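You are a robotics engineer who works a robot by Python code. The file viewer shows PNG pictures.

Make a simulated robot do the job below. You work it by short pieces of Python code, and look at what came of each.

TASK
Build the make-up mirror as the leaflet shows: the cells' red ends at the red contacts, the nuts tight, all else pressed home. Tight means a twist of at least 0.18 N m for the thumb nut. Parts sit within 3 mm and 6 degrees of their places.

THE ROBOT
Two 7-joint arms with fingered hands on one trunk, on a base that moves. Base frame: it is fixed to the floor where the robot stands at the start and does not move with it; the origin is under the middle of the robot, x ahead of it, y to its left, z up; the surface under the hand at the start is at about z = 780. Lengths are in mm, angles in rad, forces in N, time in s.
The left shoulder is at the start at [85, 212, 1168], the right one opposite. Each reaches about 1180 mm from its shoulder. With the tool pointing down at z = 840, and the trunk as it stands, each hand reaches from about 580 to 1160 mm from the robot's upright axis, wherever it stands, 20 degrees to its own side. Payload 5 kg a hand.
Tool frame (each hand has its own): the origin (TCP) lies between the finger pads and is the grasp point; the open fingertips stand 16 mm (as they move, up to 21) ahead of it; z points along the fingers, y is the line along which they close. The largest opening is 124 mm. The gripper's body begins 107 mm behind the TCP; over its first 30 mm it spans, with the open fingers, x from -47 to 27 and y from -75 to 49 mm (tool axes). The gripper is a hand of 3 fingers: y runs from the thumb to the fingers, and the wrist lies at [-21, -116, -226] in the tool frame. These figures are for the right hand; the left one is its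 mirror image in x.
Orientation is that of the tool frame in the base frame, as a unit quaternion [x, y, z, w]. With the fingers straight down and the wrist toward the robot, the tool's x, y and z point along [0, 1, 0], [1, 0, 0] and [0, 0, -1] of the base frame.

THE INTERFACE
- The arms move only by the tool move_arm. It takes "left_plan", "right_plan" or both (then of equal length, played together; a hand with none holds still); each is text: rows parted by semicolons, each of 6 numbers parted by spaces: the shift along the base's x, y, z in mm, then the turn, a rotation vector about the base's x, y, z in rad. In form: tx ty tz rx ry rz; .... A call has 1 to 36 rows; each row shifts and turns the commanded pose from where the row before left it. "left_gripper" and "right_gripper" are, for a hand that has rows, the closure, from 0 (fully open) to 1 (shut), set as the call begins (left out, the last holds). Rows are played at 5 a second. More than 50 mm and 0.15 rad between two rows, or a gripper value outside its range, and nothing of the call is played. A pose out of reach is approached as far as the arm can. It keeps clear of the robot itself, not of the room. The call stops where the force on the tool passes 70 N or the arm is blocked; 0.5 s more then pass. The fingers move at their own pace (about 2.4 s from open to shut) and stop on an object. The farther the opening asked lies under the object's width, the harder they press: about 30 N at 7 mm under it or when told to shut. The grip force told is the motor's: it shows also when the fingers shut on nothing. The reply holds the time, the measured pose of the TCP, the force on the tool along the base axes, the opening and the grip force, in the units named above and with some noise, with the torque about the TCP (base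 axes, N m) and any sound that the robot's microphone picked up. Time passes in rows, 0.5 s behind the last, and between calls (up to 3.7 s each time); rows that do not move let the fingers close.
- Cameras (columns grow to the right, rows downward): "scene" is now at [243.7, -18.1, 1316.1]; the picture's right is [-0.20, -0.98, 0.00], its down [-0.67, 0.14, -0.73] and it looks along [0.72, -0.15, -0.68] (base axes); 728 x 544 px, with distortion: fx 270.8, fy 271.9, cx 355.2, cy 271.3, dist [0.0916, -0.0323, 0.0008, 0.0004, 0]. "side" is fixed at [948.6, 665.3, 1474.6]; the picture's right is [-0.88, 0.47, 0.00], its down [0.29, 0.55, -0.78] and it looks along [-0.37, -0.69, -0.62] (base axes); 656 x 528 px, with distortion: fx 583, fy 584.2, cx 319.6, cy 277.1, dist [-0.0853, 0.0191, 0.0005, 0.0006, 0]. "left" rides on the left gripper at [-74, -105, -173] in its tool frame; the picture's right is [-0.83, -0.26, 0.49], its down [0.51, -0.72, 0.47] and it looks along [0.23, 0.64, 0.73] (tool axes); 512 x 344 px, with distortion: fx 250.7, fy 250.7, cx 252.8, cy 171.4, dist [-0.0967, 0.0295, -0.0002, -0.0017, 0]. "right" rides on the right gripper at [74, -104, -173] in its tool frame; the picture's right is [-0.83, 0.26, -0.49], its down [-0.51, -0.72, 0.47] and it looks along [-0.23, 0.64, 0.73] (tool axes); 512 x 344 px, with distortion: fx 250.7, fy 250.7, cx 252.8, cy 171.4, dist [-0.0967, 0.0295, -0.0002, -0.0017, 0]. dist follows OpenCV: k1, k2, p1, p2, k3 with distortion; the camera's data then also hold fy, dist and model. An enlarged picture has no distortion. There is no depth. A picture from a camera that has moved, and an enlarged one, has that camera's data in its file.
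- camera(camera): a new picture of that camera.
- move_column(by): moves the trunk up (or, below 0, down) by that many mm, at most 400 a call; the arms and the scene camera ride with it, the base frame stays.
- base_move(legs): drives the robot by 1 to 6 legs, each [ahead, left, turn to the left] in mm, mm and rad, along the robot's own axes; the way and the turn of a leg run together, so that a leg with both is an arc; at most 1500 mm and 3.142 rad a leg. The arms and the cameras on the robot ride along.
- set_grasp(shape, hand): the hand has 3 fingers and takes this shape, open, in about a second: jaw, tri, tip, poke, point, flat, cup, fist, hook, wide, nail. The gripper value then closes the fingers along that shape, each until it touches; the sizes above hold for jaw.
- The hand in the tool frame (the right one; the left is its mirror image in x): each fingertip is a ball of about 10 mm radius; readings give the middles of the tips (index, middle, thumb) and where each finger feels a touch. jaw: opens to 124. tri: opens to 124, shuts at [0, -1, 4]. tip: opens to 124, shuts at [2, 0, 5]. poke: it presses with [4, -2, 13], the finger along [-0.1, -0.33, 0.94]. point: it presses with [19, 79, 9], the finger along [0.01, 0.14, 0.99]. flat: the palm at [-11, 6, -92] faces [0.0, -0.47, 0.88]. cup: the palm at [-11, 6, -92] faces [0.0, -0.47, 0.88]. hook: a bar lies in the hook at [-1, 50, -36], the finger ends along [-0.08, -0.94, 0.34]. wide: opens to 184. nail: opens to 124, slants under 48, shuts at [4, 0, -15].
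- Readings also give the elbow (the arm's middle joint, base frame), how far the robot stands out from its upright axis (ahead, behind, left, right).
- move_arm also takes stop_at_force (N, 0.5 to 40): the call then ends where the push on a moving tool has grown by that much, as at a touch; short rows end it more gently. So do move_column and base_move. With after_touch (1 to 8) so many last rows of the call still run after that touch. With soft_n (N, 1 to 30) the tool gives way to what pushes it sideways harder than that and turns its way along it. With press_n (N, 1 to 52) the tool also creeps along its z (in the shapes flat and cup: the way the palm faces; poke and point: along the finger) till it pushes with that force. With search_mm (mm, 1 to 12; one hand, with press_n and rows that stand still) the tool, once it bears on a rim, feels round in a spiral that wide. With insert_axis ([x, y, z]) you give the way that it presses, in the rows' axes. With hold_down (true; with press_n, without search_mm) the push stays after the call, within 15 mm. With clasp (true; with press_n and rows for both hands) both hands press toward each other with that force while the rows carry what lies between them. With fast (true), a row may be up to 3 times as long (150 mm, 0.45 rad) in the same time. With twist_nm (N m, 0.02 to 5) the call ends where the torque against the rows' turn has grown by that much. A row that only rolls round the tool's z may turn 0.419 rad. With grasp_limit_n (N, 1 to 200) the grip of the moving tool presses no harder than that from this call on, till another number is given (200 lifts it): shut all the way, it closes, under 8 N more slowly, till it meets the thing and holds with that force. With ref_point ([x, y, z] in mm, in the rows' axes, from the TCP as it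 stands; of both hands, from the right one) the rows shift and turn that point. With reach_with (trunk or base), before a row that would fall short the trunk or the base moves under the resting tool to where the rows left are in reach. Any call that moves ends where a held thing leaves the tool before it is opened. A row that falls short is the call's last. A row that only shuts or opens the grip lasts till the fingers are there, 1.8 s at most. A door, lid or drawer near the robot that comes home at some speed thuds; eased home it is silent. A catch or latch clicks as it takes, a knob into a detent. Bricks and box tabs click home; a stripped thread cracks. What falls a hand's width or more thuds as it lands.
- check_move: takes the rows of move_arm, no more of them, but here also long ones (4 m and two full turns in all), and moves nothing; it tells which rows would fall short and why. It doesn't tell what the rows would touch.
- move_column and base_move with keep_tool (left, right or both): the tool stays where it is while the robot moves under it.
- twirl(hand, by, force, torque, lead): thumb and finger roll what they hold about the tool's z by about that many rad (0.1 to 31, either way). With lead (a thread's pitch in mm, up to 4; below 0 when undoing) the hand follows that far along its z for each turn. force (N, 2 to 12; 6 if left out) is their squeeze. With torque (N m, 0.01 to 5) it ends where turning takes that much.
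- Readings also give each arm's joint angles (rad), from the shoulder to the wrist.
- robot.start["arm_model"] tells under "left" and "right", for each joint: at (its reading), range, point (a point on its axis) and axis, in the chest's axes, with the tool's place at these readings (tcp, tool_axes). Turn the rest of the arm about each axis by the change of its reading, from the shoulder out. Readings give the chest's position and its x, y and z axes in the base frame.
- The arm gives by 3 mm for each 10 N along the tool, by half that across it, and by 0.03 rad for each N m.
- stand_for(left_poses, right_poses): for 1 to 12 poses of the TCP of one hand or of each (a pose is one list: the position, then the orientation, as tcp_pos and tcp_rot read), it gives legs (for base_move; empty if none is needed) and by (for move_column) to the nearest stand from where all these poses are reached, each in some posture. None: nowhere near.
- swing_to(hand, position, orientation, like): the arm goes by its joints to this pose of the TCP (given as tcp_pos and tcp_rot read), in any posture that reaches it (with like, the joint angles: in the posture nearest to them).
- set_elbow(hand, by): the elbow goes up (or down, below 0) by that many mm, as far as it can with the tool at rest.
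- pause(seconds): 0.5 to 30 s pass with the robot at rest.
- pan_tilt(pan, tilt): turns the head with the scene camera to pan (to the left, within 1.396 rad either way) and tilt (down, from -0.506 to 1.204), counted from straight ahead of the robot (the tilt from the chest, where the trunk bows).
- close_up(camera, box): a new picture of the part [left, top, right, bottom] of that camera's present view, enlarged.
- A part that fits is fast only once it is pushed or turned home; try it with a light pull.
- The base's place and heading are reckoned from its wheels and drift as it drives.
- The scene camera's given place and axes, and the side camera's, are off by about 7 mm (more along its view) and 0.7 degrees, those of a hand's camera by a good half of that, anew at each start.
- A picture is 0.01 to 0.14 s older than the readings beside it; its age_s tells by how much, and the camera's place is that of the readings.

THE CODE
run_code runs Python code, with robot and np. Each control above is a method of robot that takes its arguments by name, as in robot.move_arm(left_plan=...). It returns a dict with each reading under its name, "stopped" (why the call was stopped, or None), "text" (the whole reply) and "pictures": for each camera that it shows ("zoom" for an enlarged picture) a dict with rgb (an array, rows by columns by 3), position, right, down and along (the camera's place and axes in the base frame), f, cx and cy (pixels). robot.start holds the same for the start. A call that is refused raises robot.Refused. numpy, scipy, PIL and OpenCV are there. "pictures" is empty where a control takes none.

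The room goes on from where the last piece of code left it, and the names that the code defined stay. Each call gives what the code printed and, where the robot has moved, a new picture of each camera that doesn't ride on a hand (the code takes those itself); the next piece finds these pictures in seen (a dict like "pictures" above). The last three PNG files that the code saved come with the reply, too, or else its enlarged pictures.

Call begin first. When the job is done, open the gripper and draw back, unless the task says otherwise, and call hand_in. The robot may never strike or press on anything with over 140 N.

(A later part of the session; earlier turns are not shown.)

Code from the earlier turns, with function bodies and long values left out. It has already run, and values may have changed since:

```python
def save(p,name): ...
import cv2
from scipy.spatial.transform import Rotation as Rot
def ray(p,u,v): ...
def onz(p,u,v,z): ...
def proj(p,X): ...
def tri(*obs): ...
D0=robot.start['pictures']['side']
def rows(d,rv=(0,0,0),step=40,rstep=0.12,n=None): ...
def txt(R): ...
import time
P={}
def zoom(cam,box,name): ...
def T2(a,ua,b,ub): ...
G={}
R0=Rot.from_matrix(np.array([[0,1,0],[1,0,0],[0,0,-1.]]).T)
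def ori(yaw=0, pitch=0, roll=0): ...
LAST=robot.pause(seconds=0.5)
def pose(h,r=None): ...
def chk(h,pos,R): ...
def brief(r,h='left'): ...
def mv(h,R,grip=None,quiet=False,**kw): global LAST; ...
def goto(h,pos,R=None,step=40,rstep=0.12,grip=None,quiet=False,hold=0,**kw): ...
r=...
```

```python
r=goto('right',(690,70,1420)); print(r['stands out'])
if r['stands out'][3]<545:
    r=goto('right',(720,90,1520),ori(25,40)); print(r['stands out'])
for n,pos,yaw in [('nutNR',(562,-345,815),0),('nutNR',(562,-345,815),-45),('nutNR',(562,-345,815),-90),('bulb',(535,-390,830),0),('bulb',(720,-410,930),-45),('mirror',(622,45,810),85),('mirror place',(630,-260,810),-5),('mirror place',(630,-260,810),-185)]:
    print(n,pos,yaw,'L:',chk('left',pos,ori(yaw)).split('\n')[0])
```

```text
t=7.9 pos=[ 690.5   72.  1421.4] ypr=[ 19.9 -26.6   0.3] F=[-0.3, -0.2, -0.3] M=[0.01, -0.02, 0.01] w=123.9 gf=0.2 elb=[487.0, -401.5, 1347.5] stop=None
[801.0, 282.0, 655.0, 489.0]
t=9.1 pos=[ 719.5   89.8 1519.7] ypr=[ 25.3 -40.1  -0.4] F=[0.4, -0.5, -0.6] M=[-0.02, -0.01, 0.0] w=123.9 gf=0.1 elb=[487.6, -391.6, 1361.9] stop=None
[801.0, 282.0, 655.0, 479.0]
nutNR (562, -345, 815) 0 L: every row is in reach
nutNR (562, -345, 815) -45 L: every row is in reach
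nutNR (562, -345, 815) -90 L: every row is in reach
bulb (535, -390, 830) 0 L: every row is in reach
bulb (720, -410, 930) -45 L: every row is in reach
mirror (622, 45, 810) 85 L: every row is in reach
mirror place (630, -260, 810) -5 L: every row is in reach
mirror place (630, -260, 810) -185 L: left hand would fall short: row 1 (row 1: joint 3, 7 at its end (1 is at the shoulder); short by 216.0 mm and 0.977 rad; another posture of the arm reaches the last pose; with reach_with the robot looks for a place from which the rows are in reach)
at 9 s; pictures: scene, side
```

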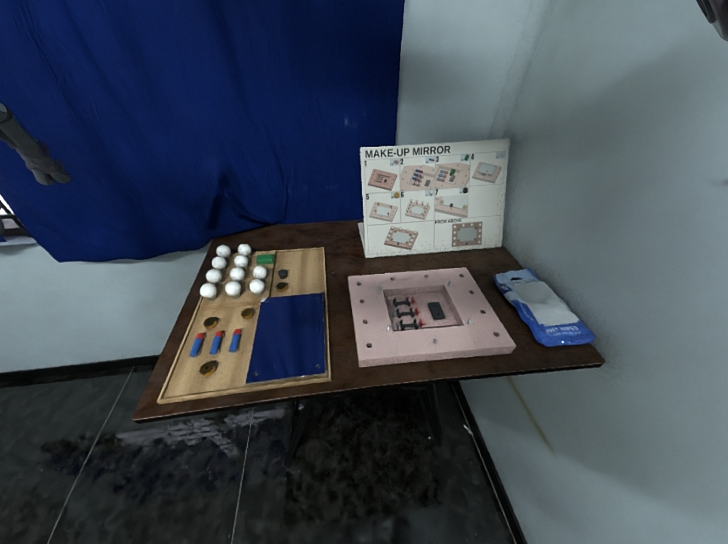

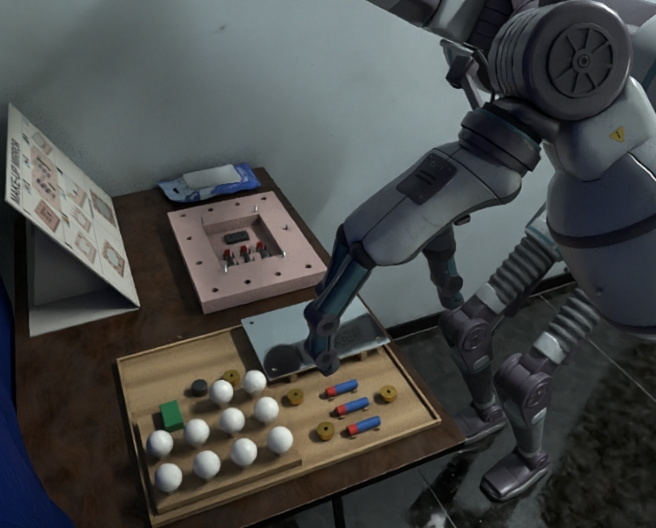

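```python
from scipy import ndimage as ndi, optimize as opt
from PIL import ImageDraw
CAL={c:np.zeros(6) for c in ('scene','side','left','right')}
def cor(p,c=None):
    # picture with corrected camera pose
    c=CAL[p['cam']] if c is None else c
    M=np.stack([p['right'],p['down'],p['along']],1); U,_,V=np.linalg.svd(M); M=U@V
    M2=M@Rot.from_rotvec(c[3:]).as_matrix()
    q=dict(p); q.update(position=p['position']+M@c[:3],right=M2[:,0],down=M2[:,1],along=M2[:,2]); return q
for k in P: P[k]['cam']='scene' if k.startswith('sc') else 'side'
def cam(c,name=None):
    p=robot.camera(camera=c)['pictures'][c]; p['cam']=c
    if name: P[name]=p; save(p,name+'.png')
    return p
def zoom(c,box,name=None):
    p=robot.close_up(camera=c,box=[int(round(b)) for b in box])['pictures']['zoom']; p['cam']=c
    if name: P[name]=p; save(p,name+'.png')
    return p
SZ={'scene':(728,544),'side':(656,528),'left':(512,344),'right':(512,344)}
def zat(c,X,mag=6,name=None,full=None):
    full=full or cam(c); u,v=proj(cor(full),X); W,H=SZ[c]; w,h=W/mag,H/mag
    l=min(max(u-w/2,0),W-w); t=min(max(v-h/2,0),H-h)
    return zoom(c,[l,t,l+w,t+h],name)
def patch(q,C,e1,e2,half,res):
    a=np.arange(-half,half+res/2,res); A,B=np.meshgrid(a,a)
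    uv=proj(q,(C+A[...,None]*e1+B[...,None]*e2).reshape(-1,3)).reshape(len(a),len(a),2).astype(np.float32)
    im=cv2.remap(np.asarray(q['rgb']).astype(np.float32),uv[...,0],uv[...,1],cv2.INTER_LINEAR,borderMode=cv2.BORDER_REPLICATE)
    return im,a
def circ(q,C,r,kind='hole',search=6,rtol=0.15):
    C=np.array(C,float)
    if kind=='ball':
        n=C-q['position']; n/=np.linalg.norm(n); e1=np.cross(n,q['down']); e1/=-np.linalg.norm(e1); e2=np.cross(n,e1)
    else: e1=np.array([0,-1.,0]); e2=np.array([-1.,0,0])
    res=max(0.08,r/50); half=r*1.5+search
    im,a=patch(q,C,e1,e2,half,res)
    g=np.log(im+12)
    g=g.mean(2) if kind!='ball' else g[...,2]
    g=ndi.gaussian_filter(g,1.2); sg=1 if kind=='hole' else -1
    gy,gx=np.gradient(g); m=np.hypot(gx,gy); t=np.percentile(m,85)+1e-6; gx=gx/(m+t); gy=gy/(m+t)
    best=None
    for rr in r*np.linspace(1-rtol,1+rtol,5):
        k=int(rr/res+3); ax=np.arange(-k,k+1); KX,KY=np.meshgrid(ax,ax); D=np.hypot(KX,KY)+1e-6
        w=np.exp(-((D-rr/res)/1.5)**2); w/=w.sum()
        S=sg*(cv2.filter2D(gx,-1,w*KX/D)+cv2.filter2D(gy,-1,w*KY/D))
        S[np.hypot(*np.meshgrid(a,a))>search]=-9
        i,j=np.unravel_index(S.argmax(),S.shape)
        if best is None or S[i,j]>best[0]: best=(S[i,j],a[j],a[i],rr)
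    sc,cx,cy,rr=best; th=np.linspace(0,2*np.pi,90,endpoint=False)
    gl=ndi.gaussian_filter((im.mean(2) if kind!='ball' else im[...,2]),1.0)
    for wd in (0.18,0.12):
        s=np.arange(rr*(1-wd)-3*res,rr*(1+wd)+3*res,res/2)
        X=cx+np.cos(th)[:,None]*s; Y=cy+np.sin(th)[:,None]*s
        V=ndi.map_coordinates(gl,[(Y-a[0])/res,(X-a[0])/res],order=1,mode='nearest')
        D=sg*ndi.gaussian_filter1d(V,2,axis=1,order=1); k=D.argmax(1); se=s[k]
        px=cx+np.cos(th)*se; py=cy+np.sin(th)*se
        f=lambda x:np.hypot(px-x[0],py-x[1])-x[2]
        tol=0.1+0.006*r
        o=opt.least_squares(f,[cx,cy,rr],loss='cauchy',f_scale=tol); cx,cy,rr=o.x
    inl=float((abs(f(o.x))<2*tol).mean())
    Xc=C+cx*e1+cy*e2
    return dict(X=Xc,uv=proj(q,Xc),r=rr,inl=inl,sc=float(sc))
HN=['hL1','hL2','hL3','hL4','hT1','hT2','hR1','hR2','hR3','hR4']
for n,a,b in zip(HN,[(81,138),(94,210),(108,293),(124,388),(219,118),(355,107),(495,105),(534,172),(578,249),(629,338)],[(208,410),(328,380),(444,351),(556,323),(148,311),(110,219),(89,134),(192,112),(292,92),(389,72)]):
    G[n]=T2('sc_body',a,'sd_body',b)[0]
    for k in ('sc_body','sd_body'):
        o=circ(P[k],G[n],6); print(n,k,o['uv'],round(o['r'],2),o['inl'],round(o['sc'],2))
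BN=['b00','b01','b02','b10','b11','b12','b20','b21','b30','b31']
for n in BN:
    for k in ('sc_bulbs','sd_bulbs'):
        o=circ(P[k],G[n],20,'ball',10); print(n,k,o['uv'],round(o['r'],2),round(o['inl'],2),round(o['sc'],2))
```

```text
hL1 sc_body [ 81.207 137.909] 6.31 0.8444444444444444 0.86
hL1 sd_body [207.942 409.859] 6.29 0.9555555555555556 0.89
hL2 sc_body [ 93.662 209.983] 6.3 0.8666666666666667 0.89
hL2 sd_body [327.916 379.882] 6.19 0.9777777777777777 0.91
hL3 sc_body [107.725 292.41 ] 6.37 1.0 0.89
hL3 sd_body [443.94  350.916] 6.22 1.0 0.92
hL4 sc_body [123.87  387.831] 6.36 1.0 0.91
hL4 sd_body [555.991 322.905] 6.26 0.9444444444444444 0.9
hT1 sc_body [219.178 118.046] 6.43 0.8444444444444444 0.87
hT1 sd_body [148.125 310.691] 6.32 0.9222222222222223 0.88
hT2 sc_body [355.793 107.012] 6.47 0.9 0.85
hT2 sd_body [109.546 218.871] 6.29 0.9111111111111111 0.88
hR1 sc_body [494.565 104.689] 6.37 0.9111111111111111 0.88
hR1 sd_body [ 88.735 133.588] 6.24 0.8 0.89
hR2 sc_body [533.433 172.235] 6.39 0.9777777777777777 0.91
hR2 sd_body [191.794 112.261] 6.17 0.8555555555555555 0.86
hR3 sc_body [577.704 249.239] 6.37 0.9888888888888889 0.91
hR3 sd_body [291.889  91.49 ] 6.18 0.8222222222222222 0.87
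hR4 sc_body [628.512 337.78 ] 6.39 0.9222222222222223 0.9
hR4 sd_body [388.899  71.401] 6.19 0.9 0.87
b00 sc_bulbs [127.333 367.351] 17.51 0.86 0.73
b00 sd_bulbs [557.623 300.1  ] 17.16 0.88 0.72
b01 sc_bulbs [283.391 354.373] 17.45 0.9 0.71
b01 sd_bulbs [507.154 186.061] 17.19 0.92 0.63
b02 sc_bulbs [437.269 341.464] 17.45 0.99 0.68
b02 sd_bulbs [461.98   82.421] 17.16 0.9 0.65
b10 sc_bulbs [162.229 272.887] 17.42 0.91 0.71
b10 sd_bulbs [421.45  347.396] 17.19 0.93 0.7
b11 sc_bulbs [309.931 261.052] 17.39 0.88 0.65
b11 sd_bulbs [377.139 228.586] 17.13 0.81 0.68
b12 sc_bulbs [455.728 250.118] 17.39 0.77 0.65
b12 sd_bulbs [336.774 121.556] 17.25 0.67 0.58
b20 sc_bulbs [193.619 188.362] 17.45 0.77 0.67
b20 sd_bulbs [279.947 396.656] 17.13 1.0 0.72
b21 sc_bulbs [333.7   177.482] 17.31 0.8 0.61
b21 sd_bulbs [241.674 273.028] 17.14 0.8 0.69
b30 sc_bulbs [221.405 110.938] 17.16 0.77 0.69
b30 sd_bulbs [132.335 447.746] 17.1 0.81 0.62
b31 sc_bulbs [355.5  102.02] 17.44 0.77 0.7
b31 sd_bulbs [101.764 318.576] 16.99 0.63 0.55
at 9 s; pictures: none, as the robot has not moved
```

```python
FE={n:(6.25,'hole') for n in HN}; FE.update({n:(17.3,'ball') for n in BN})
FE.update({n:(2.2,'hole') for n in ('nut1','nut2','nut3','nut4')}); FE.update(sockF=(2.2,'hole'),sockN=(2.2,'hole'))
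OBS=[]; VID=[0]
def meta(p): return {k:v for k,v in p.items() if k!='rgb'}
def observe(c,names=None,search=8,store=True,mininl=0.6,pr=True):
    full=cam(c); W,H=SZ[c]; VID[0]+=1; out={}
    for n in names or FE:
        r,kind=FE[n]; q=cor(full)
        d=(G[n]-q['position'])@q['along']
        if d<60: continue
        u,v=proj(q,G[n]); rp=full['f']*r/d
        if np.degrees(np.arccos(d/np.linalg.norm(G[n]-q['position'])))>58: continue
        if not(rp+6<u<W-rp-6 and rp+6<v<H-rp-6): continue
        mag=float(np.clip(H/(2.6*full['f']*(1.5*r+search)/d),1.5,6))
        z=zat(c,G[n],mag,full=full); o=circ(cor(z),G[n],r,kind,search)
        ok=o['inl']>=mininl and o['sc']>0.5 and abs(o['r']/r-1)<(0.12 if r>3 else 0.25)
        if ok:
            out[n]=(o['X']-G[n]).round(1); 
            if store: OBS.append(dict(n=n,p=meta(z),uv=o['uv'],v=VID[0],r=o['r']))
    if pr: print(c,VID[0],len(out),{k:tuple(map(float,v)) for k,v in out.items()})
    return full
t=time.time()
observe('scene',search=10); observe('side',search=10)
print(time.time()-t)
goto('left',(680,250,960),ori(0))
save(observe('left',search=12),'a.png')
```

```text
scene 1 22 {'hL1': (-3.4, 2.3, 0.0), 'hL2': (-3.2, 2.9, 0.0), 'hL3': (-3.1, 2.9, 0.0), 'hL4': (-3.2, 3.1, 0.0), 'hT1': (-2.7, 2.0, 0.0), 'hT2': (-1.9, 1.1, 0.0), 'hR1': (-0.7, 1.0, 0.0), 'hR2': (-1.0, 1.3, 0.0), 'hR3': (-0.9, 1.2, 0.0), 'hR4': (-0.5, 1.3, 0.0), 'b00': (-3.8, 4.5, -1.8), 'b01': (-3.4, 4.1, -2.0), 'b02': (-3.1, 3.7, -2.2), 'b10': (-3.9, 4.5, -2.3), 'b11': (-3.2, 4.2, -2.1), 'b12': (-2.7, 3.7, -2.1), 'b20': (-3.5, 4.2, -2.5), 'b21': (-3.1, 4.0, -2.4), 'b30': (-3.3, 4.2, -2.5), 'b31': (-2.8, 4.0, -2.4), 'sockF': (-1.6, 1.8, 0.0), 'sockN': (-1.6, 1.9, 0.0)}
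side 2 22 {'hL1': (0.9, -4.4, 0.0), 'hL2': (0.9, -4.2, 0.0), 'hL3': (1.1, -4.6, 0.0), 'hL4': (1.1, -4.8, 0.0), 'hT1': (0.4, -3.6, 0.0), 'hT2': (0.4, -2.8, 0.0), 'hR1': (0.1, -1.8, 0.0), 'hR2': (0.4, -1.4, 0.0), 'hR3': (0.2, -1.9, 0.0), 'hR4': (-0.3, -2.4, 0.0), 'b00': (4.2, -4.5, 1.9), 'b01': (3.8, -4.2, 2.1), 'b02': (3.1, -3.8, 2.3), 'b10': (3.8, -4.2, 2.1), 'b11': (3.4, -4.0, 2.3), 'b12': (2.9, -3.7, 2.5), 'b20': (3.6, -4.1, 2.4), 'b21': (3.3, -3.7, 2.4), 'b30': (3.3, -4.0, 2.6), 'b31': (2.6, -3.6, 2.7), 'sockF': (0.3, -3.2, 0.0), 'sockN': (0.3, -2.8, 0.0)}
400.2192122936249
t=10.7 pos=[675.8 249.6 960.1] ypr=[0.  0.  0.2] F=[0.9, -0.6, 0.3] M=[0.02, 0.01, -0.01] w=123.8 gf=0.1 elb=[324.5, 573.9, 964.7] stop=None
left 3 12 {'b00': (0.9, -5.2, -0.4), 'b01': (0.3, -5.4, 0.2), 'b02': (-0.4, -5.4, 0.7), 'b10': (0.7, -5.5, -0.4), 'b11': (0.3, -5.7, 0.3), 'b12': (-0.1, -5.7, 1.0), 'b20': (0.9, -5.9, -0.0), 'b21': (0.5, -6.0, 0.6), 'b30': (1.1, -6.2, 0.4), 'b31': (0.6, -6.3, 1.0), 'nut1': (0.2, -5.1, 0.0), 'nut2': (-0.3, -4.0, 0.0)}
at 11 s; pictures: scene, side, a.png
```

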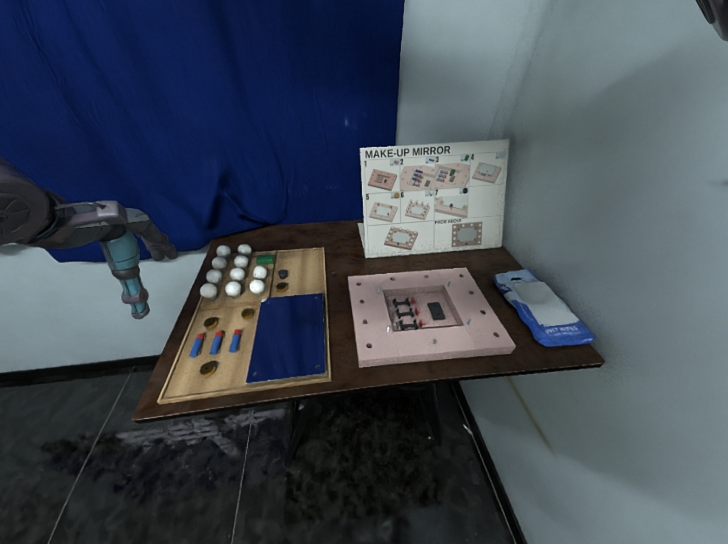

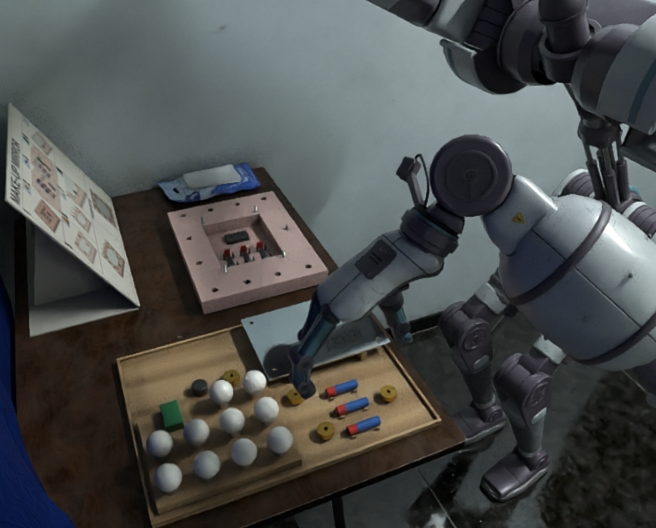

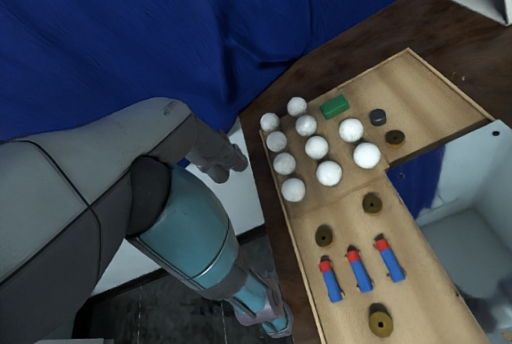

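```python
def hfull(c,r=None):
    # camera data of the unzoomed view from the readings, without taking a picture
    if c=='side': q=meta(D0)
    elif c=='scene': q=meta(SCN[0])
    else:
        p,R=pose(c,r); q=dict(HC[c]); q['position']=p+R.apply(q['position'])
        for k in ('right','down','along'): q[k]=R.apply(q[k])
    q['cam']=c; return q
SCN=[seen['scene']]
LAST=robot.pause(seconds=0.5); brief(LAST)
t=time.time(); f=cam('left'); print('cam',time.time()-t)
p,R=pose('left'); HC={'left':meta(f)}; HC['left']['position']=R.inv().apply(f['position']-p)
for k in ('right','down','along'): HC['left'][k]=R.inv().apply(f[k])
print(HC)
def zbox(c,pts,pad=15,name=None,maxmag=6):
    q=cor(hfull(c)); W,H=SZ[c]; pts=np.atleast_2d(np.array(pts,float)); uv=np.atleast_2d(proj(q,pts))
    d=(pts-q['position'])@q['along']; pp=(pad*q['f']/d)[:,None]
    lo=np.maximum((uv-pp).min(0),0); hi=np.minimum((uv+pp).max(0),[W,H])
    s=max((hi[0]-lo[0])/W,(hi[1]-lo[1])/H,1/maxmag); s=min(s,1); w,h=W*s,H*s; m=(lo+hi)/2
    l=min(max(m[0]-w/2,0),W-w); t=min(max(m[1]-h/2,0),H-h)
    return zoom(c,[l,t,l+w,t+h],name)
def inview(q,X,mar=10):
    X=np.array(X,float); d=(X-q['position'])@q['along']
    if d<60 or d/np.linalg.norm(X-q['position'])<0.55: return False
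    u,v=proj(q,X); W,H=SZ[q['cam']]; m=mar*q['f']/d
    return m<u<W-m and m<v<H-m
def measure(z,names,search=8,store=True,mininl=0.6,pr=True):
    out={}; q=cor(z)
    for n in names:
        r,kind=FE[n]
        if not inview(q,G[n],r+2): continue
        o=circ(q,G[n],r,kind,search)
        if o['inl']>=mininl and o['sc']>0.5 and abs(o['r']/r-1)<(0.12 if r>3 else 0.3):
            out[n]=(o['X']-G[n]).round(1)
            if store: OBS.append(dict(n=n,p=meta(z),uv=o['uv'],v=VID[0],r=o['r']))
    if pr: print(z['cam'],VID[0],len(out),' '.join(f'{k}:{v[0]},{v[1]},{v[2]}' for k,v in out.items()))
    return out
ZS={}
def observe(c,groups,search=9,name=None):
    VID[0]+=1; q=cor(hfull(c))
    for i,g in enumerate(groups):
        g=[n for n in g if inview(q,G[n],FE[n][0])]
        if not g: continue
        z=zbox(c,[G[n] for n in g],25,name and f'{name}{i}'); ZS[VID[0],i]=z; measure(z,g,search)
NN=['nut1','nut2','nut3','nut4']
def go(pos,R=None,h='left',quiet=False,**kw):
    r=goto(h,pos,R,quiet=True,hold=2,**kw)
    if r['stopped']: return r
    p,Rc=pose(h)
    if np.linalg.norm(p-pos)>0.8 or (R is not None and (R*Rc.inv()).magnitude()>0.008):
        if np.linalg.norm(p-pos)<12: r=goto(h,pos,R,quiet=True,hold=1,**kw)
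    if not quiet: brief(r,h)
    return r
t=time.time()
go((760,230,920),ori(0)); print(time.time()-t); observe('left',[BN+NN],name='v'); print(time.time()-t)
go((720,200,930),ori(70)); observe('left',[BN+NN],name='w')
go((780,230,930),ori(-70)); observe('left',[BN+NN],name='x'); print(time.time()-t)
```

```text
t=11.2 pos=[675.8 249.9 960.5] ypr=[0. 0. 0.] F=[-0.2, -0.2, 0.1] M=[0.04, 0.01, 0.01] w=123.8 gf=0.1 elb=[324.5, 573.9, 964.7] stop=None
cam 3.7771503925323486
{'left': {'position': array([ -74.3, -102.6, -174.4]), 'right': array([-0.831, -0.262,  0.491]), 'down': array([ 0.506, -0.722,  0.472]), 'along': array([0.231, 0.641, 0.732]), 'f': 250.7, 'cx': 252.8, 'cy': 171.4, 'fy': 250.7, 'dist': array([-0.097,  0.029, -0.   , -0.002,  0.   ]), 'model': 'radial', 'age_s': 0.019, 'cam': 'left'}}
t=13.1 pos=[760.2 229.8 918.2] ypr=[0. 0. 0.] F=[-0.2, -0.3, 0.2] M=[-0.02, -0.01, 0.02] w=123.8 gf=0.1 elb=[364.2, 532.6, 948.2] stop=None
2.4076061248779297
left 4 13 b00:-0.2,-5.5,-1.6 b01:-0.8,-6.1,-0.8 b02:-1.6,-6.3,0.2 b10:-0.1,-5.9,-1.6 b11:-0.4,-6.4,-0.6 b12:-1.2,-6.6,0.3 b20:0.5,-6.4,-1.1 b21:-0.2,-6.6,-0.4 b30:1.0,-6.8,-0.6 b31:0.3,-7.2,0.1 nut1:-0.8,-5.5,0.0 nut2:-1.2,-5.5,0.0 nut4:-0.9,-6.2,0.0
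7.63845157623291
t=16.8 pos=[720.5 199.4 930.8] ypr=[69.9 -0.1 -0.1] F=[-0.4, 0.2, 0.0] M=[0.03, -0.02, -0.01] w=123.9 gf=0.1 elb=[470.8, 500.0, 1182.5] stop=None
left 5 12 b00:0.0,-6.2,-3.5 b01:-0.5,-7.4,-2.7 b02:-1.3,-8.1,-1.3 b10:0.4,-6.8,-3.6 b11:-0.4,-7.7,-2.8 b12:-1.0,-8.4,-1.4 b20:1.1,-7.1,-3.3 b21:0.5,-8.2,-2.5 b30:1.9,-7.7,-2.9 b31:0.9,-8.7,-2.2 nut3:-0.4,-6.1,0.0 nut4:-1.4,-7.6,0.0
t=22.3 pos=[782.2 230.4 930.2] ypr=[-70.   -0.1  -0.1] F=[-0.7, -1.0, -0.3] M=[0.0, 0.02, 0.01] w=123.9 gf=0.0 elb=[388.7, 584.3, 1167.2] stop=None
left 6 10 b00:0.5,-4.5,1.4 b01:0.1,-4.4,2.1 b02:-0.3,-4.3,2.8 b10:-0.1,-4.7,1.3 b11:-0.4,-4.5,2.0 b12:-0.5,-4.5,2.8 b21:-0.7,-4.7,1.9 nut1:1.2,-4.6,0.0 nut3:1.2,-4.0,0.0 nut4:0.8,-6.9,0.0
30.01854181289673
at 22 s; pictures: scene, side, v0.png, w0.png, x0.png
```

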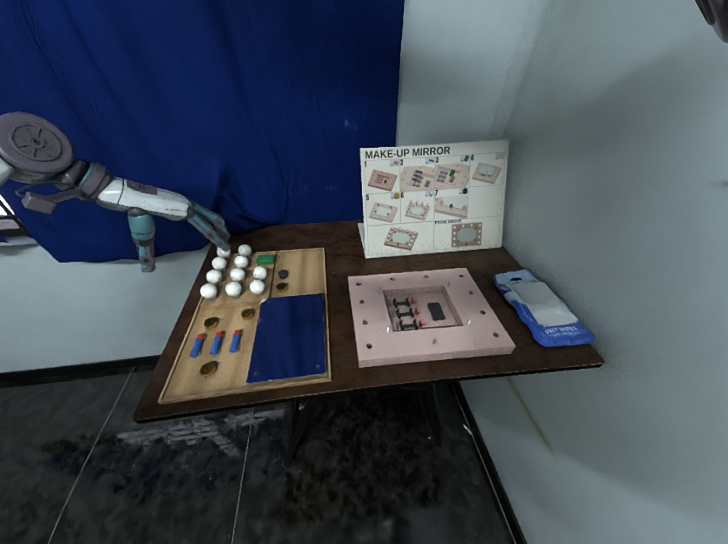

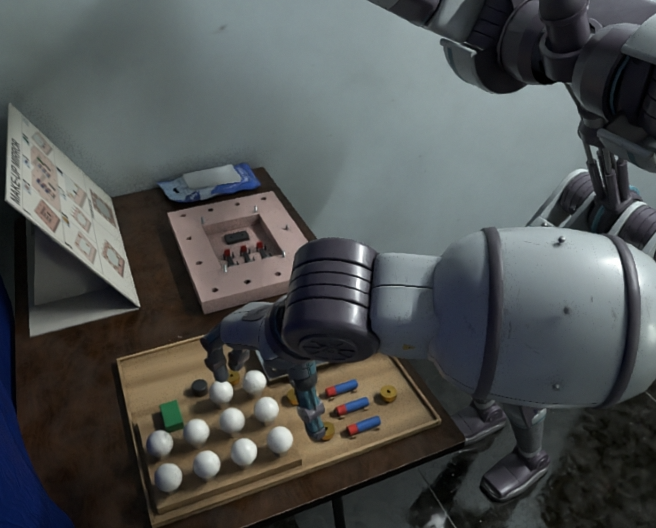

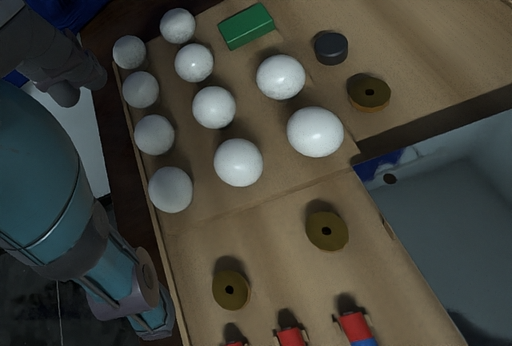

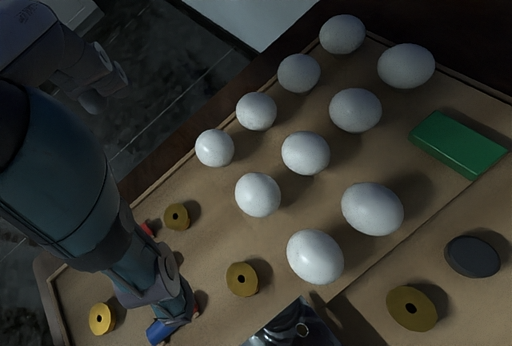

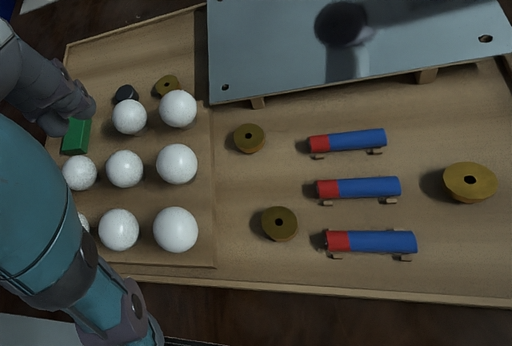

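```python
def rel(z):
    p,R=pose('left'); 
    M=np.stack([z['right'],z['down'],z['along']],1); M0=np.stack([HC['left'][k] for k in ('right','down','along')],1)
    return R.inv().apply(z['position']-p), (R.inv()*Rot.from_matrix(M)*Rot.from_matrix(M0).inv()).as_rotvec()*1000
print(rel(ZS[6,0]))
SK=['sockF','sockN']
for i,(pos,o) in enumerate([((680,-60,950),(-70,0,0)),((640,-190,930),(-60,0,0)),((640,-190,930),(0,0,0)),((680,-160,1000),(-20,-15,0)),((640,-250,930),(50,0,0))]):
    c=chk('left',pos,ori(*o)).split('\n')[0]
    if not c.startswith('every'): print(c); continue
    r=go(pos,ori(*o)); 
    if r['stopped']: break
    observe('left',[HN+SK],name=f'y{i}_'); print(rel(ZS[VID[0],0]), r['chest position'], r['robot x, y, heading'])
```

```text
(array([ -75.369, -105.292, -173.797]), array([ 0.043,  1.741, -0.155]))
t=25.7 pos=[680.5 -59.7 949.7] ypr=[-70.1   0.1  -0.1] F=[0.2, 0.5, -0.4] M=[0.0, 0.04, 0.02] w=123.9 gf=0.1 elb=[494.0, 462.8, 1212.6] stop=None
left 7 10 hL1:1.2,-0.8,0.0 hL2:1.0,-0.2,0.0 hL3:0.8,0.3,0.0 hL4:0.3,0.7,0.0 hT1:1.4,-2.0,0.0 hT2:1.9,-3.7,0.0 hR2:1.3,-4.7,0.0 hR4:-0.9,-4.4,0.0 sockF:1.1,-2.5,0.0 sockN:0.5,-2.4,0.0
(array([ -73.371, -105.71 , -173.037]), array([-0.615,  2.581, -1.237])) [67.4, 0.6, 1178.0] [-0.6, 0.2, 0.002]
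t=27.9 pos=[ 640.8 -190.1  931.5] ypr=[-59.7  -0.1  -0.1] F=[0.3, 0.0, 0.0] M=[0.05, 0.01, -0.01] w=123.9 gf=0.0 elb=[538.0, 355.9, 1220.3] stop=None
left 8 9 hL3:0.6,3.1,0.0 hT1:1.3,0.4,0.0 hT2:1.3,-0.6,0.0 hR1:2.2,-1.7,0.0 hR2:1.0,-0.4,0.0 hR3:-0.1,0.2,0.0 hR4:-1.0,1.0,0.0 sockF:1.1,1.1,0.0 sockN:0.3,1.4,0.0
(array([ -73.617, -106.267, -174.37 ]), array([0.859, 3.446, 1.303])) [68.4, 0.3, 1174.9] [-0.6, 0.2, 0.002]
t=30.9 pos=[ 637.8 -188.6  929.7] ypr=[-0.1 -0.1 -0.2] F=[0.2, -0.6, -0.5] M=[0.01, -0.03, -0.01] w=123.9 gf=0.1 elb=[555.8, 272.9, 1230.1] stop=None
left 9 8 hL1:-0.2,0.6,0.0 hL2:-0.8,1.8,0.0 hT1:-0.2,0.5,0.0 hT2:-0.2,-0.6,0.0 hR1:0.1,-0.3,0.0 hR2:-1.2,1.0,0.0 sockF:-1.0,1.7,0.0 sockN:-1.3,2.0,0.0
(array([ -73.387, -104.751, -174.239]), array([-0.583,  0.885,  0.555])) [66.7, -0.1, 1181.2] [-0.6, 0.2, 0.002]
t=33.1 pos=[ 678.4 -160.1  998.1] ypr=[-19.4  15.5   0.2] F=[0.8, -0.6, 0.1] M=[0.04, -0.01, 0.01] w=123.9 gf=0.0 elb=[546.8, 311.3, 1249.9] stop=None
left 10 11 hL1:-0.4,-1.4,0.0 hL2:-0.8,-0.2,0.0 hL3:-0.8,0.7,0.0 hL4:-0.8,1.5,0.0 hT1:-0.9,-1.1,0.0 hT2:-1.1,-1.1,0.0 hR1:-1.0,-0.6,0.0 hR2:-1.4,0.6,0.0 hR3:-2.0,1.6,0.0 sockF:-1.0,0.7,0.0 sockN:-1.3,1.3,0.0
(array([ -74.676, -103.677, -173.438]), array([1.201, 3.247, 2.974])) [66.9, -0.5, 1184.5] [-0.6, 0.2, 0.002]
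t=36.5 pos=[ 639.7 -251.   931.3] ypr=[49.9 -0.1 -0.1] F=[0.0, -0.8, 0.1] M=[-0.03, 0.03, 0.02] w=123.9 gf=0.0 elb=[551.0, 114.4, 1215.2] stop=None
left 11 8 hL1:-3.7,-0.1,0.0 hL2:-4.2,1.2,0.0 hT1:-3.8,0.1,0.0 hT2:-3.9,-0.6,0.0 hR1:-4.0,0.3,0.0 hR2:-4.8,1.4,0.0 sockF:-4.6,1.5,0.0 sockN:-5.0,2.2,0.0
(array([ -72.714, -104.8  , -173.083]), array([ 3.284,  0.663, -0.001])) [67.0, 0.9, 1185.4] [-0.6, 0.2, 0.002]
at 37 s; pictures: scene, side, y2_0.png, y3_0.png, y4_0.png
```

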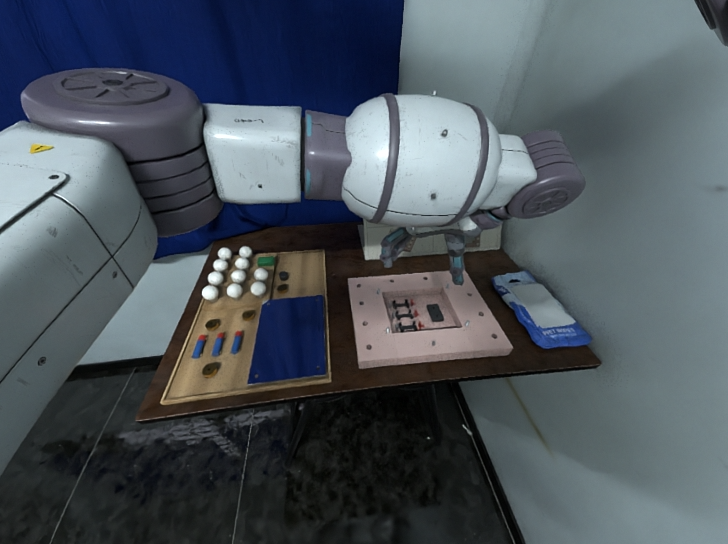

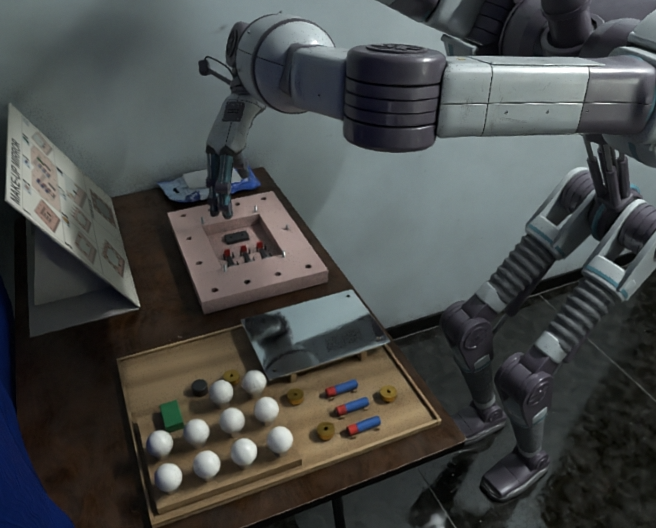

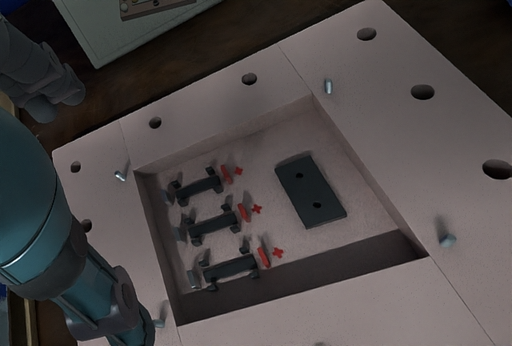

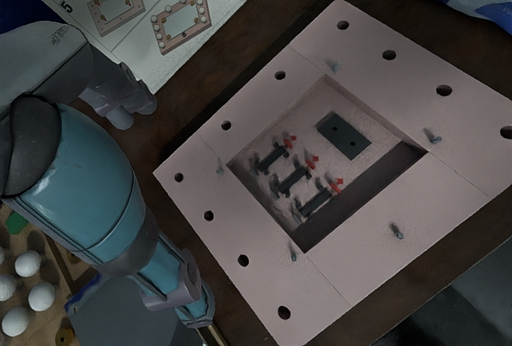

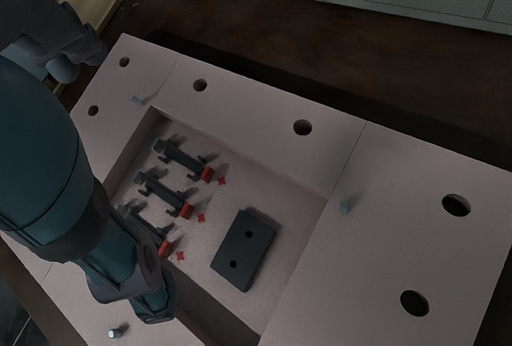

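```python
for i in range(6):
    LAST=robot.pause(seconds=0.5); print(LAST['clock'],LAST['left_tcp_pos'],LAST['left_tcp_rot'],LAST['chest position'],LAST['left_joint angles'])
for v in (1,2,3):
    print(v,np.array([o['p']['position'] for o in OBS if o['v']==v]).std(0))
def BA(obs,pv=0.0,fix=None,pr=True):
    names=sorted({o['n'] for o in obs}); cams=sorted({o['p']['cam'] for o in obs}); vs=sorted({o['v'] for o in obs if o['p']['cam']!='side'})
    ni={n:i for i,n in enumerate(names)}; ci={c:i for i,c in enumerate(cams)}; vi={v:i for i,v in enumerate(vs)}
    N=len(names);C=len(cams);V=len(vs)
    On=np.array([ni[o['n']] for o in obs]); Oc=np.array([ci[o['p']['cam']] for o in obs]); Ov=np.array([vi.get(o['v'],-1) for o in obs])
    Pos=np.array([o['p']['position'] for o in obs]); Ms=[];xy=[]
    for o in obs:
        p=o['p'];M=np.stack([p['right'],p['down'],p['along']],1); U,_,W=np.linalg.svd(M); Ms.append(U@W)
        xy.append([(o['uv'][0]-p['cx'])/p['f'],(o['uv'][1]-p['cy'])/p['f']])
    Ms=np.array(Ms);xy=np.array(xy)
    def un(x): return x[:3*N].reshape(N,3),x[3*N:3*N+6*C].reshape(C,6),np.vstack([x[3*N+6*C:].reshape(V,6),np.zeros(6)])
    def res(x,raw=False):
        X,c,w=un(x); cc=(c[Oc]+w[Ov]*(pv>0))*[1,1,1,1e-3,1e-3,1e-3]
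        Y=np.einsum('nji,nj->ni',Ms,X[On]-Pos)-cc[:,:3]; Y=Rot.from_rotvec(cc[:,3:]).inv().apply(Y)
        e=Y[:,:2]-xy*Y[:,2:]
        if raw: return e
        return np.concatenate([e.ravel()/0.15,(c/[6,6,6,12,12,12]).ravel(),(w[:-1]/max(pv,1e-3)).ravel()])
    x0=np.concatenate([np.array([G[n] for n in names]).ravel(),np.zeros(6*C+6*V)])
    o=opt.least_squares(res,x0,loss='soft_l1',f_scale=2); X,c,w=un(o.x); e=res(o.x,True)
    sd=np.sqrt(np.diag(np.linalg.pinv(o.jac.T@o.jac)))
    if pr:
        for k in cams: print(k,c[ci[k]],'sd',sd[3*N+6*ci[k]:][:6])
        for v in sorted({q['v'] for q in obs}):
            m=np.array([q['v']==v for q in obs]); print(' v',v,m.sum(),'rms',np.sqrt((e[m]**2).mean()).round(2),'max',abs(e[m]).max().round(2),w[vi.get(v,-1)].round(2))
    return {n:X[ni[n]] for n in names},{k:c[ci[k]]*[1,1,1,1e-3,1e-3,1e-3] for k in cams},e,sd[:3*N].reshape(N,3)
X,C,e,sd=BA(OBS)
for n in X: print(n,X[n].round(1))
```

```text
37.0 [639.7, -251.1, 931.2] [0.343, 0.939, 0.001, 0.001] [67.0, 0.8, 1185.4] [2.215, -0.131, -1.703, 1.543, 1.285, -1.955, 2.48]
37.5 [639.8, -251.0, 931.2] [0.343, 0.939, 0.001, 0.001] [67.0, 0.8, 1185.4] [2.215, -0.131, -1.703, 1.543, 1.285, -1.955, 2.48]
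38.0 [639.8, -251.0, 931.2] [0.343, 0.939, 0.001, 0.001] [67.0, 0.8, 1185.4] [2.215, -0.131, -1.703, 1.543, 1.285, -1.955, 2.48]
38.5 [639.8, -251.0, 931.2] [0.343, 0.939, 0.001, 0.001] [67.0, 0.8, 1185.4] [2.215, -0.131, -1.703, 1.543, 1.285, -1.955, 2.48]
39.1 [639.8, -251.0, 931.2] [0.343, 0.939, 0.001, 0.001] [67.0, 0.8, 1185.4] [2.215, -0.131, -1.703, 1.543, 1.285, -1.955, 2.48]
39.6 [639.8, -251.0, 931.2] [0.343, 0.939, 0.001, 0.001] [67.0, 0.8, 1185.4] [2.215, -0.131, -1.703, 1.543, 1.285, -1.955, 2.482]
1 [0. 0. 0.]
2 [0. 0. 0.]
3 [0. 0. 0.]
left [ 1.709 -0.691  5.852 -0.549  3.976  7.825] sd [0.288 0.344 0.379 0.604 0.574 0.535]
scene [-2.568  6.209 14.041 10.78  10.708  7.679] sd [0.551 0.895 0.316 1.235 0.749 0.246]
side [10.529  3.489  9.257  0.411 -7.869 16.257] sd [1.011 0.936 1.041 0.714 0.99  1.383]
 v 1 22 rms 0.13 max 0.28 [0. 0. 0. 0. 0. 0.]
 v 2 22 rms 0.2 max 0.66 [0. 0. 0. 0. 0. 0.]
 v 3 12 rms 0.3 max 0.6 [0. 0. 0. 0. 0. 0.]
 v 4 13 rms 0.16 max 0.6 [0. 0. 0. 0. 0. 0.]
 v 5 12 rms 0.13 max 0.27 [0. 0. 0. 0. 0. 0.]
 v 6 10 rms 0.38 max 0.83 [0. 0. 0. 0. 0. 0.]
 v 7 10 rms 0.48 max 1.18 [0. 0. 0. 0. 0. 0.]
 v 8 9 rms 0.25 max 0.64 [0. 0. 0. 0. 0. 0.]
 v 9 8 rms 0.57 max 1.24 [0. 0. 0. 0. 0. 0.]
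 v 10 11 rms 0.53 max 1.2 [0. 0. 0. 0. 0. 0.]
 v 11 8 rms 0.68 max 1.23 [0. 0. 0. 0. 0. 0.]
b00 [770.4 223.6 825. ]
b01 [765.  168.9 825. ]
b02 [759.5 114.3 824.9]
b10 [819.9 218.6 825.4]
b11 [814.5 164.  825.4]
b12 [809.  109.2 825.3]
b20 [869.5 213.5 825.8]
b21 [864.1 158.9 825.7]
b30 [918.9 208.6 826.3]
b31 [913.5 153.9 826.4]
hL1 [ 731.1 -133.2  809.1]
hL2 [ 671.6 -126.7  808.5]
hL3 [ 612.1 -120.4  807.5]
hL4 [ 552.5 -114.2  806.7]
hR1 [ 702.7 -401.9  809.5]
hR2 [ 643.4 -395.8  808.7]
hR3 [ 583.6 -390.   807.6]
hR4 [ 523.9 -383.8  807.2]
hT1 [ 729.7 -223.7  809.1]
hT2 [ 720.2 -313.2  809.2]
nut1 [697.7 218.9 797.6]
nut2 [707.3 143.  794.5]
nut3 [582.2 205.1 797.8]
nut4 [776.8  62.3 798.6]
sockF [ 635.4 -301.2  790.2]
sockN [ 611.4 -298.7  790. ]
at 40 s; pictures: scene, side
```

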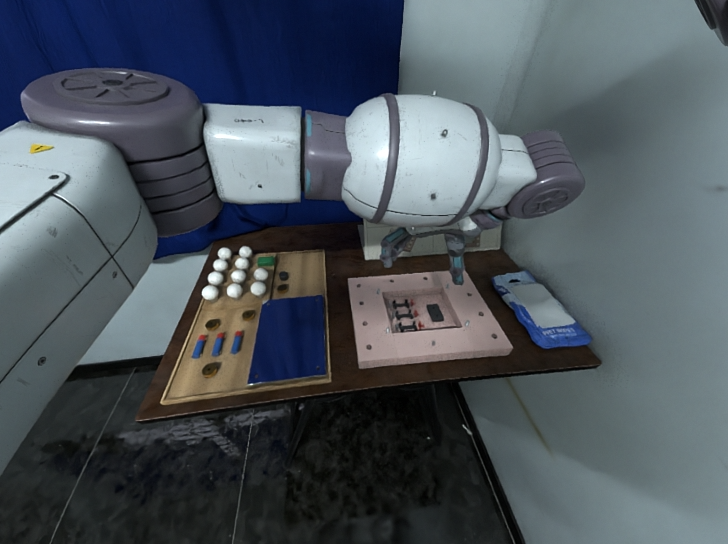

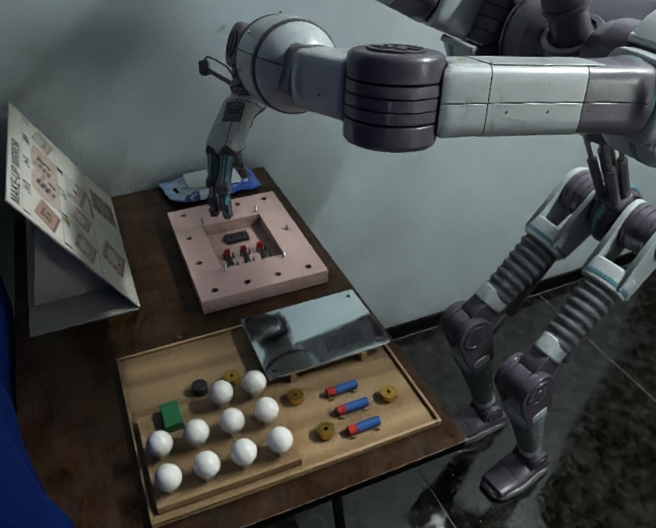

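```python
OBS=[o for o in OBS if o['n']!='nut2']
def BA(obs,pv=0.0,planes=(),pr=True):
    names=sorted({o['n'] for o in obs}); cams=sorted({o['p']['cam'] for o in obs}); vs=sorted({o['v'] for o in obs if o['p']['cam']!='side'})
    ni={n:i for i,n in enumerate(names)}; ci={c:i for i,c in enumerate(cams)}; vi={v:i for i,v in enumerate(vs)}
    N=len(names);C=len(cams);V=len(vs)
    On=np.array([ni[o['n']] for o in obs]); Oc=np.array([ci[o['p']['cam']] for o in obs]); Ov=np.array([vi.get(o['v'],-1) for o in obs])
    Pos=np.array([o['p']['position'] for o in obs]); Ms=[];xy=[]
    for o in obs:
        p=o['p'];M=np.stack([p['right'],p['down'],p['along']],1); U,_,W=np.linalg.svd(M); Ms.append(U@W)
        xy.append([(o['uv'][0]-p['cx'])/p['f'],(o['uv'][1]-p['cy'])/p['f']])
    Ms=np.array(Ms);xy=np.array(xy); PL=[[ni[n] for n in g if n in ni] for g in planes]
    def un(x): return x[:3*N].reshape(N,3),x[3*N:3*N+6*C].reshape(C,6),np.vstack([x[3*N+6*C:].reshape(V,6),np.zeros(6)])
    def res(x,raw=False):
        X,c,w=un(x); cc=(c[Oc]+w[Ov]*(pv>0))*[1,1,1,1e-3,1e-3,1e-3]
        Y=np.einsum('nji,nj->ni',Ms,X[On]-Pos)-cc[:,:3]; Y=Rot.from_rotvec(cc[:,3:]).inv().apply(Y)
        e=Y[:,:2]-xy*Y[:,2:]
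        if raw: return e
        return np.concatenate([e.ravel()/0.1,(c/[6,6,6,12,12,12]).ravel(),(w[:-1]/max(pv,1e-3)/[1,1,1,2,2,2]).ravel()]+[(X[g,2]-X[g,2].mean())/0.05 for g in PL])
    x0=np.concatenate([np.array([G[n] for n in names]).ravel(),np.zeros(6*C+6*V)])
    o=opt.least_squares(res,x0,loss='soft_l1',f_scale=2); X,c,w=un(o.x); e=res(o.x,True)
    sd=np.sqrt(np.diag(np.linalg.pinv(o.jac.T@o.jac)))
    if pr:
        for k in cams: print(k,c[ci[k]],'sd',sd[3*N+6*ci[k]:][:6])
        for v in sorted({q['v'] for q in obs}):
            m=np.array([q['v']==v for q in obs]); print(' v',v,m.sum(),'rms',np.sqrt((e[m]**2).mean()).round(2),'max',abs(e[m]).max().round(2),w[vi.get(v,-1)].round(2))
    return {n:X[ni[n]] for n in names},{k:c[ci[k]]*[1,1,1,1e-3,1e-3,1e-3] for k in cams},e,sd[:3*N].reshape(N,3)
TP={3:([675.8,249.9,960.5],[0,0,0]),4:([760.2,229.8,918.2],[0,0,0]),5:([720.5,199.4,930.8],[69.9,-.1,-.1]),6:([782.2,230.4,930.2],[-70,-.1,-.1]),7:([680.5,-59.7,949.7],[-70.1,.1,-.1]),8:([640.8,-190.1,931.5],[-59.7,-.1,-.1]),9:([637.8,-188.6,929.7],[-.1,-.1,-.2]),10:([678.4,-160.1,998.1],[-19.4,15.5,.2]),11:([639.7,-251,931.3],[49.9,-.1,-.1])}
HC['left']['position']=np.array([-74,-105,-173.5])
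def fromtcp(p,pos,R):
    q=dict(p); q['position']=np.array(pos)+R.apply(HC['left']['position'])
    for k in ('right','down','along'): q[k]=R.apply(HC['left'][k])
    return q
O2=[dict(o,p=fromtcp(o['p'],TP[o['v']][0],Rot.from_euler('ZYX',TP[o['v']][1],degrees=True)*R0)) if o['v'] in TP else o for o in OBS]
for nm,ob in (('picture pose',OBS),('tcp pose',O2)):
    print(nm); X,C,e,sd=BA(ob,0,(HN,BN)); 
    print(nm,'per view'); X,C,e,sd=BA(ob,0.7,(HN,BN)); print({n:X[n].round(1).tolist() for n in ('hL1','hL4','hR1','hR4','b00','b31','nut1','nut3','sockF')})
```

```text
picture pose
left [ 1.321 -0.777  6.008 -1.679  5.307  6.687] sd [0.19  0.239 0.288 0.375 0.457 0.429]
scene [-1.479  2.596 14.755  5.17   9.132  7.753] sd [0.43  0.558 0.247 0.737 0.576 0.176]
side [ 4.406  1.39   4.939 -0.214 -1.68   7.39 ] sd [0.533 0.61  0.591 0.526 0.492 0.654]
 v 1 22 rms 0.11 max 0.3 [0. 0. 0. 0. 0. 0.]
 v 2 22 rms 0.24 max 0.64 [0. 0. 0. 0. 0. 0.]
 v 3 11 rms 0.27 max 0.51 [0. 0. 0. 0. 0. 0.]
 v 4 12 rms 0.15 max 0.44 [0. 0. 0. 0. 0. 0.]
 v 5 12 rms 0.1 max 0.24 [0. 0. 0. 0. 0. 0.]
 v 6 10 rms 0.36 max 0.86 [0. 0. 0. 0. 0. 0.]
 v 7 10 rms 0.53 max 1.04 [0. 0. 0. 0. 0. 0.]
 v 8 9 rms 0.26 max 0.54 [0. 0. 0. 0. 0. 0.]
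 v 9 8 rms 0.53 max 1.11 [0. 0. 0. 0. 0. 0.]
 v 10 11 rms 0.61 max 0.97 [0. 0. 0. 0. 0. 0.]
 v 11 8 rms 0.79 max 1.39 [0. 0. 0. 0. 0. 0.]
picture pose per view
left [ 1.133 -3.051  5.208 -7.045  3.845  4.637] sd [1.362 1.338 2.039 0.958 0.941 1.161]
scene [ 0.298  0.933 14.06   4.17   6.782  6.001] sd [1.022 2.187 2.087 1.554 1.757 1.657]
side [1.614 3.193 3.118 3.114 0.869 3.6  ] sd [1.051 2.209 2.084 0.462 1.084 0.912]
 v 1 22 rms 0.06 max 0.15 [0.   0.01 0.12 0.06 0.09 0.08]
 v 2 22 rms 0.06 max 0.15 [0. 0. 0. 0. 0. 0.]
 v 3 11 rms 0.05 max 0.19 [ 0.24 -0.08 -0.27 -0.38  0.78  0.31]
 v 4 12 rms 0.07 max 0.18 [ 0.03  0.01  0.65 -1.79  0.18 -0.12]
 v 5 12 rms 0.07 max 0.19 [ 0.27  0.36  0.33 -0.3  -0.25  0.45]
 v 6 10 rms 0.06 max 0.11 [-0.4   0.19 -0.21 -0.91 -0.48  0.54]
 v 7 10 rms 0.05 max 0.1 [ 0.07 -1.13 -0.16  1.12  0.53  0.69]
 v 8 9 rms 0.11 max 0.26 [ 0.34 -0.21  0.51  0.79 -0.64 -1.59]
 v 9 8 rms 0.08 max 0.15 [-0.2   0.53  0.07 -0.53  1.08 -0.25]
 v 10 11 rms 0.07 max 0.15 [-0.67  0.57 -1.2   0.12 -0.26 -1.29]
 v 11 8 rms 0.07 max 0.13 [ 0.27 -0.45  0.14  1.86 -0.84  1.13]
{'hL1': [731.0, -133.1, 810.1], 'hL4': [551.7, -114.8, 810.1], 'hR1': [703.7, -401.8, 810.1], 'hR4': [524.5, -383.6, 810.1], 'b00': [770.4, 223.7, 825.4], 'b31': [914.5, 154.7, 825.4], 'nut1': [697.7, 218.6, 796.9], 'nut3': [581.8, 204.1, 798.0], 'sockF': [635.4, -301.4, 791.9]}
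tcp pose
left [ 0.933 -1.013  4.116 -1.553  1.347  2.16 ] sd [0.204 0.271 0.242 0.501 0.437 0.362]
scene [ 0.377  2.894 14.106  7.599  7.412  4.865] sd [0.39  0.572 0.224 0.745 0.53  0.17 ]
side [-0.174  1.98  -1.238  2.672  2.656  1.879] sd [0.42  0.526 0.599 0.457 0.387 0.494]
 v 1 22 rms 0.16 max 0.58 [0. 0. 0. 0. 0. 0.]
 v 2 22 rms 0.16 max 0.58 [0. 0. 0. 0. 0. 0.]
 v 3 11 rms 0.51 max 0.85 [0. 0. 0. 0. 0. 0.]
 v 4 12 rms 0.3 max 0.89 [0. 0. 0. 0. 0. 0.]
 v 5 12 rms 0.14 max 0.33 [0. 0. 0. 0. 0. 0.]
 v 6 10 rms 0.47 max 0.93 [0. 0. 0. 0. 0. 0.]
 v 7 10 rms 0.44 max 1.03 [0. 0. 0. 0. 0. 0.]
 v 8 9 rms 0.24 max 0.49 [0. 0. 0. 0. 0. 0.]
 v 9 8 rms 0.29 max 0.81 [0. 0. 0. 0. 0. 0.]
 v 10 11 rms 0.34 max 0.69 [0. 0. 0. 0. 0. 0.]
 v 11 8 rms 0.25 max 0.5 [0. 0. 0. 0. 0. 0.]
tcp pose per view
left [-0.454 -4.643  2.918 -7.524  2.531  5.933] sd [1.281 1.264 1.917 0.939 0.942 1.155]
scene [ 0.77  -1.406 12.061  4.042  6.657  5.624] sd [1.02  2.079 1.967 1.553 1.756 1.658]
side [1.551 1.103 0.942 3.267 0.475 3.386] sd [1.058 2.077 1.992 0.46  1.085 0.911]
 v 1 22 rms 0.06 max 0.16 [ 0.01 -0.02  0.12  0.05  0.09  0.07]
 v 2 22 rms 0.06 max 0.14 [0. 0. 0. 0. 0. 0.]
 v 3 11 rms 0.06 max 0.19 [-0.29 -0.8  -0.03  0.49 -1.02 -0.25]
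 v 4 12 rms 0.07 max 0.18 [-0.27  0.19  0.41 -1.66  0.53 -0.48]
 v 5 12 rms 0.07 max 0.18 [ 0.03  0.37  0.12  0.08 -0.56  0.49]
 v 6 10 rms 0.06 max 0.13 [ 0.45 -0.2  -0.49 -1.12  0.1  -0.69]
 v 7 10 rms 0.05 max 0.1 [-0.15 -0.34  0.4  -0.14 -0.92 -0.46]
 v 8 9 rms 0.11 max 0.26 [-0.12  0.3  -0.27  0.4  -0.21  0.03]
 v 9 8 rms 0.09 max 0.16 [-0.37 -0.11 -0.04  0.04  1.38 -1.61]
 v 10 11 rms 0.07 max 0.16 [ 0.1  -0.03 -0.64  1.48  0.52  1.93]
 v 11 8 rms 0.06 max 0.13 [0.68 0.51 0.56 0.2  0.25 1.35]
{'hL1': [731.4, -133.6, 812.7], 'hL4': [552.0, -115.4, 812.7], 'hR1': [704.2, -402.6, 812.7], 'hR4': [524.9, -384.5, 812.7], 'b00': [770.7, 223.6, 828.0], 'b31': [914.9, 154.5, 828.0], 'nut1': [698.0, 218.5, 799.4], 'nut3': [581.9, 203.9, 800.5], 'sockF': [635.8, -302.1, 794.5]}
at 40 s; pictures: none, as the robot has not moved
```

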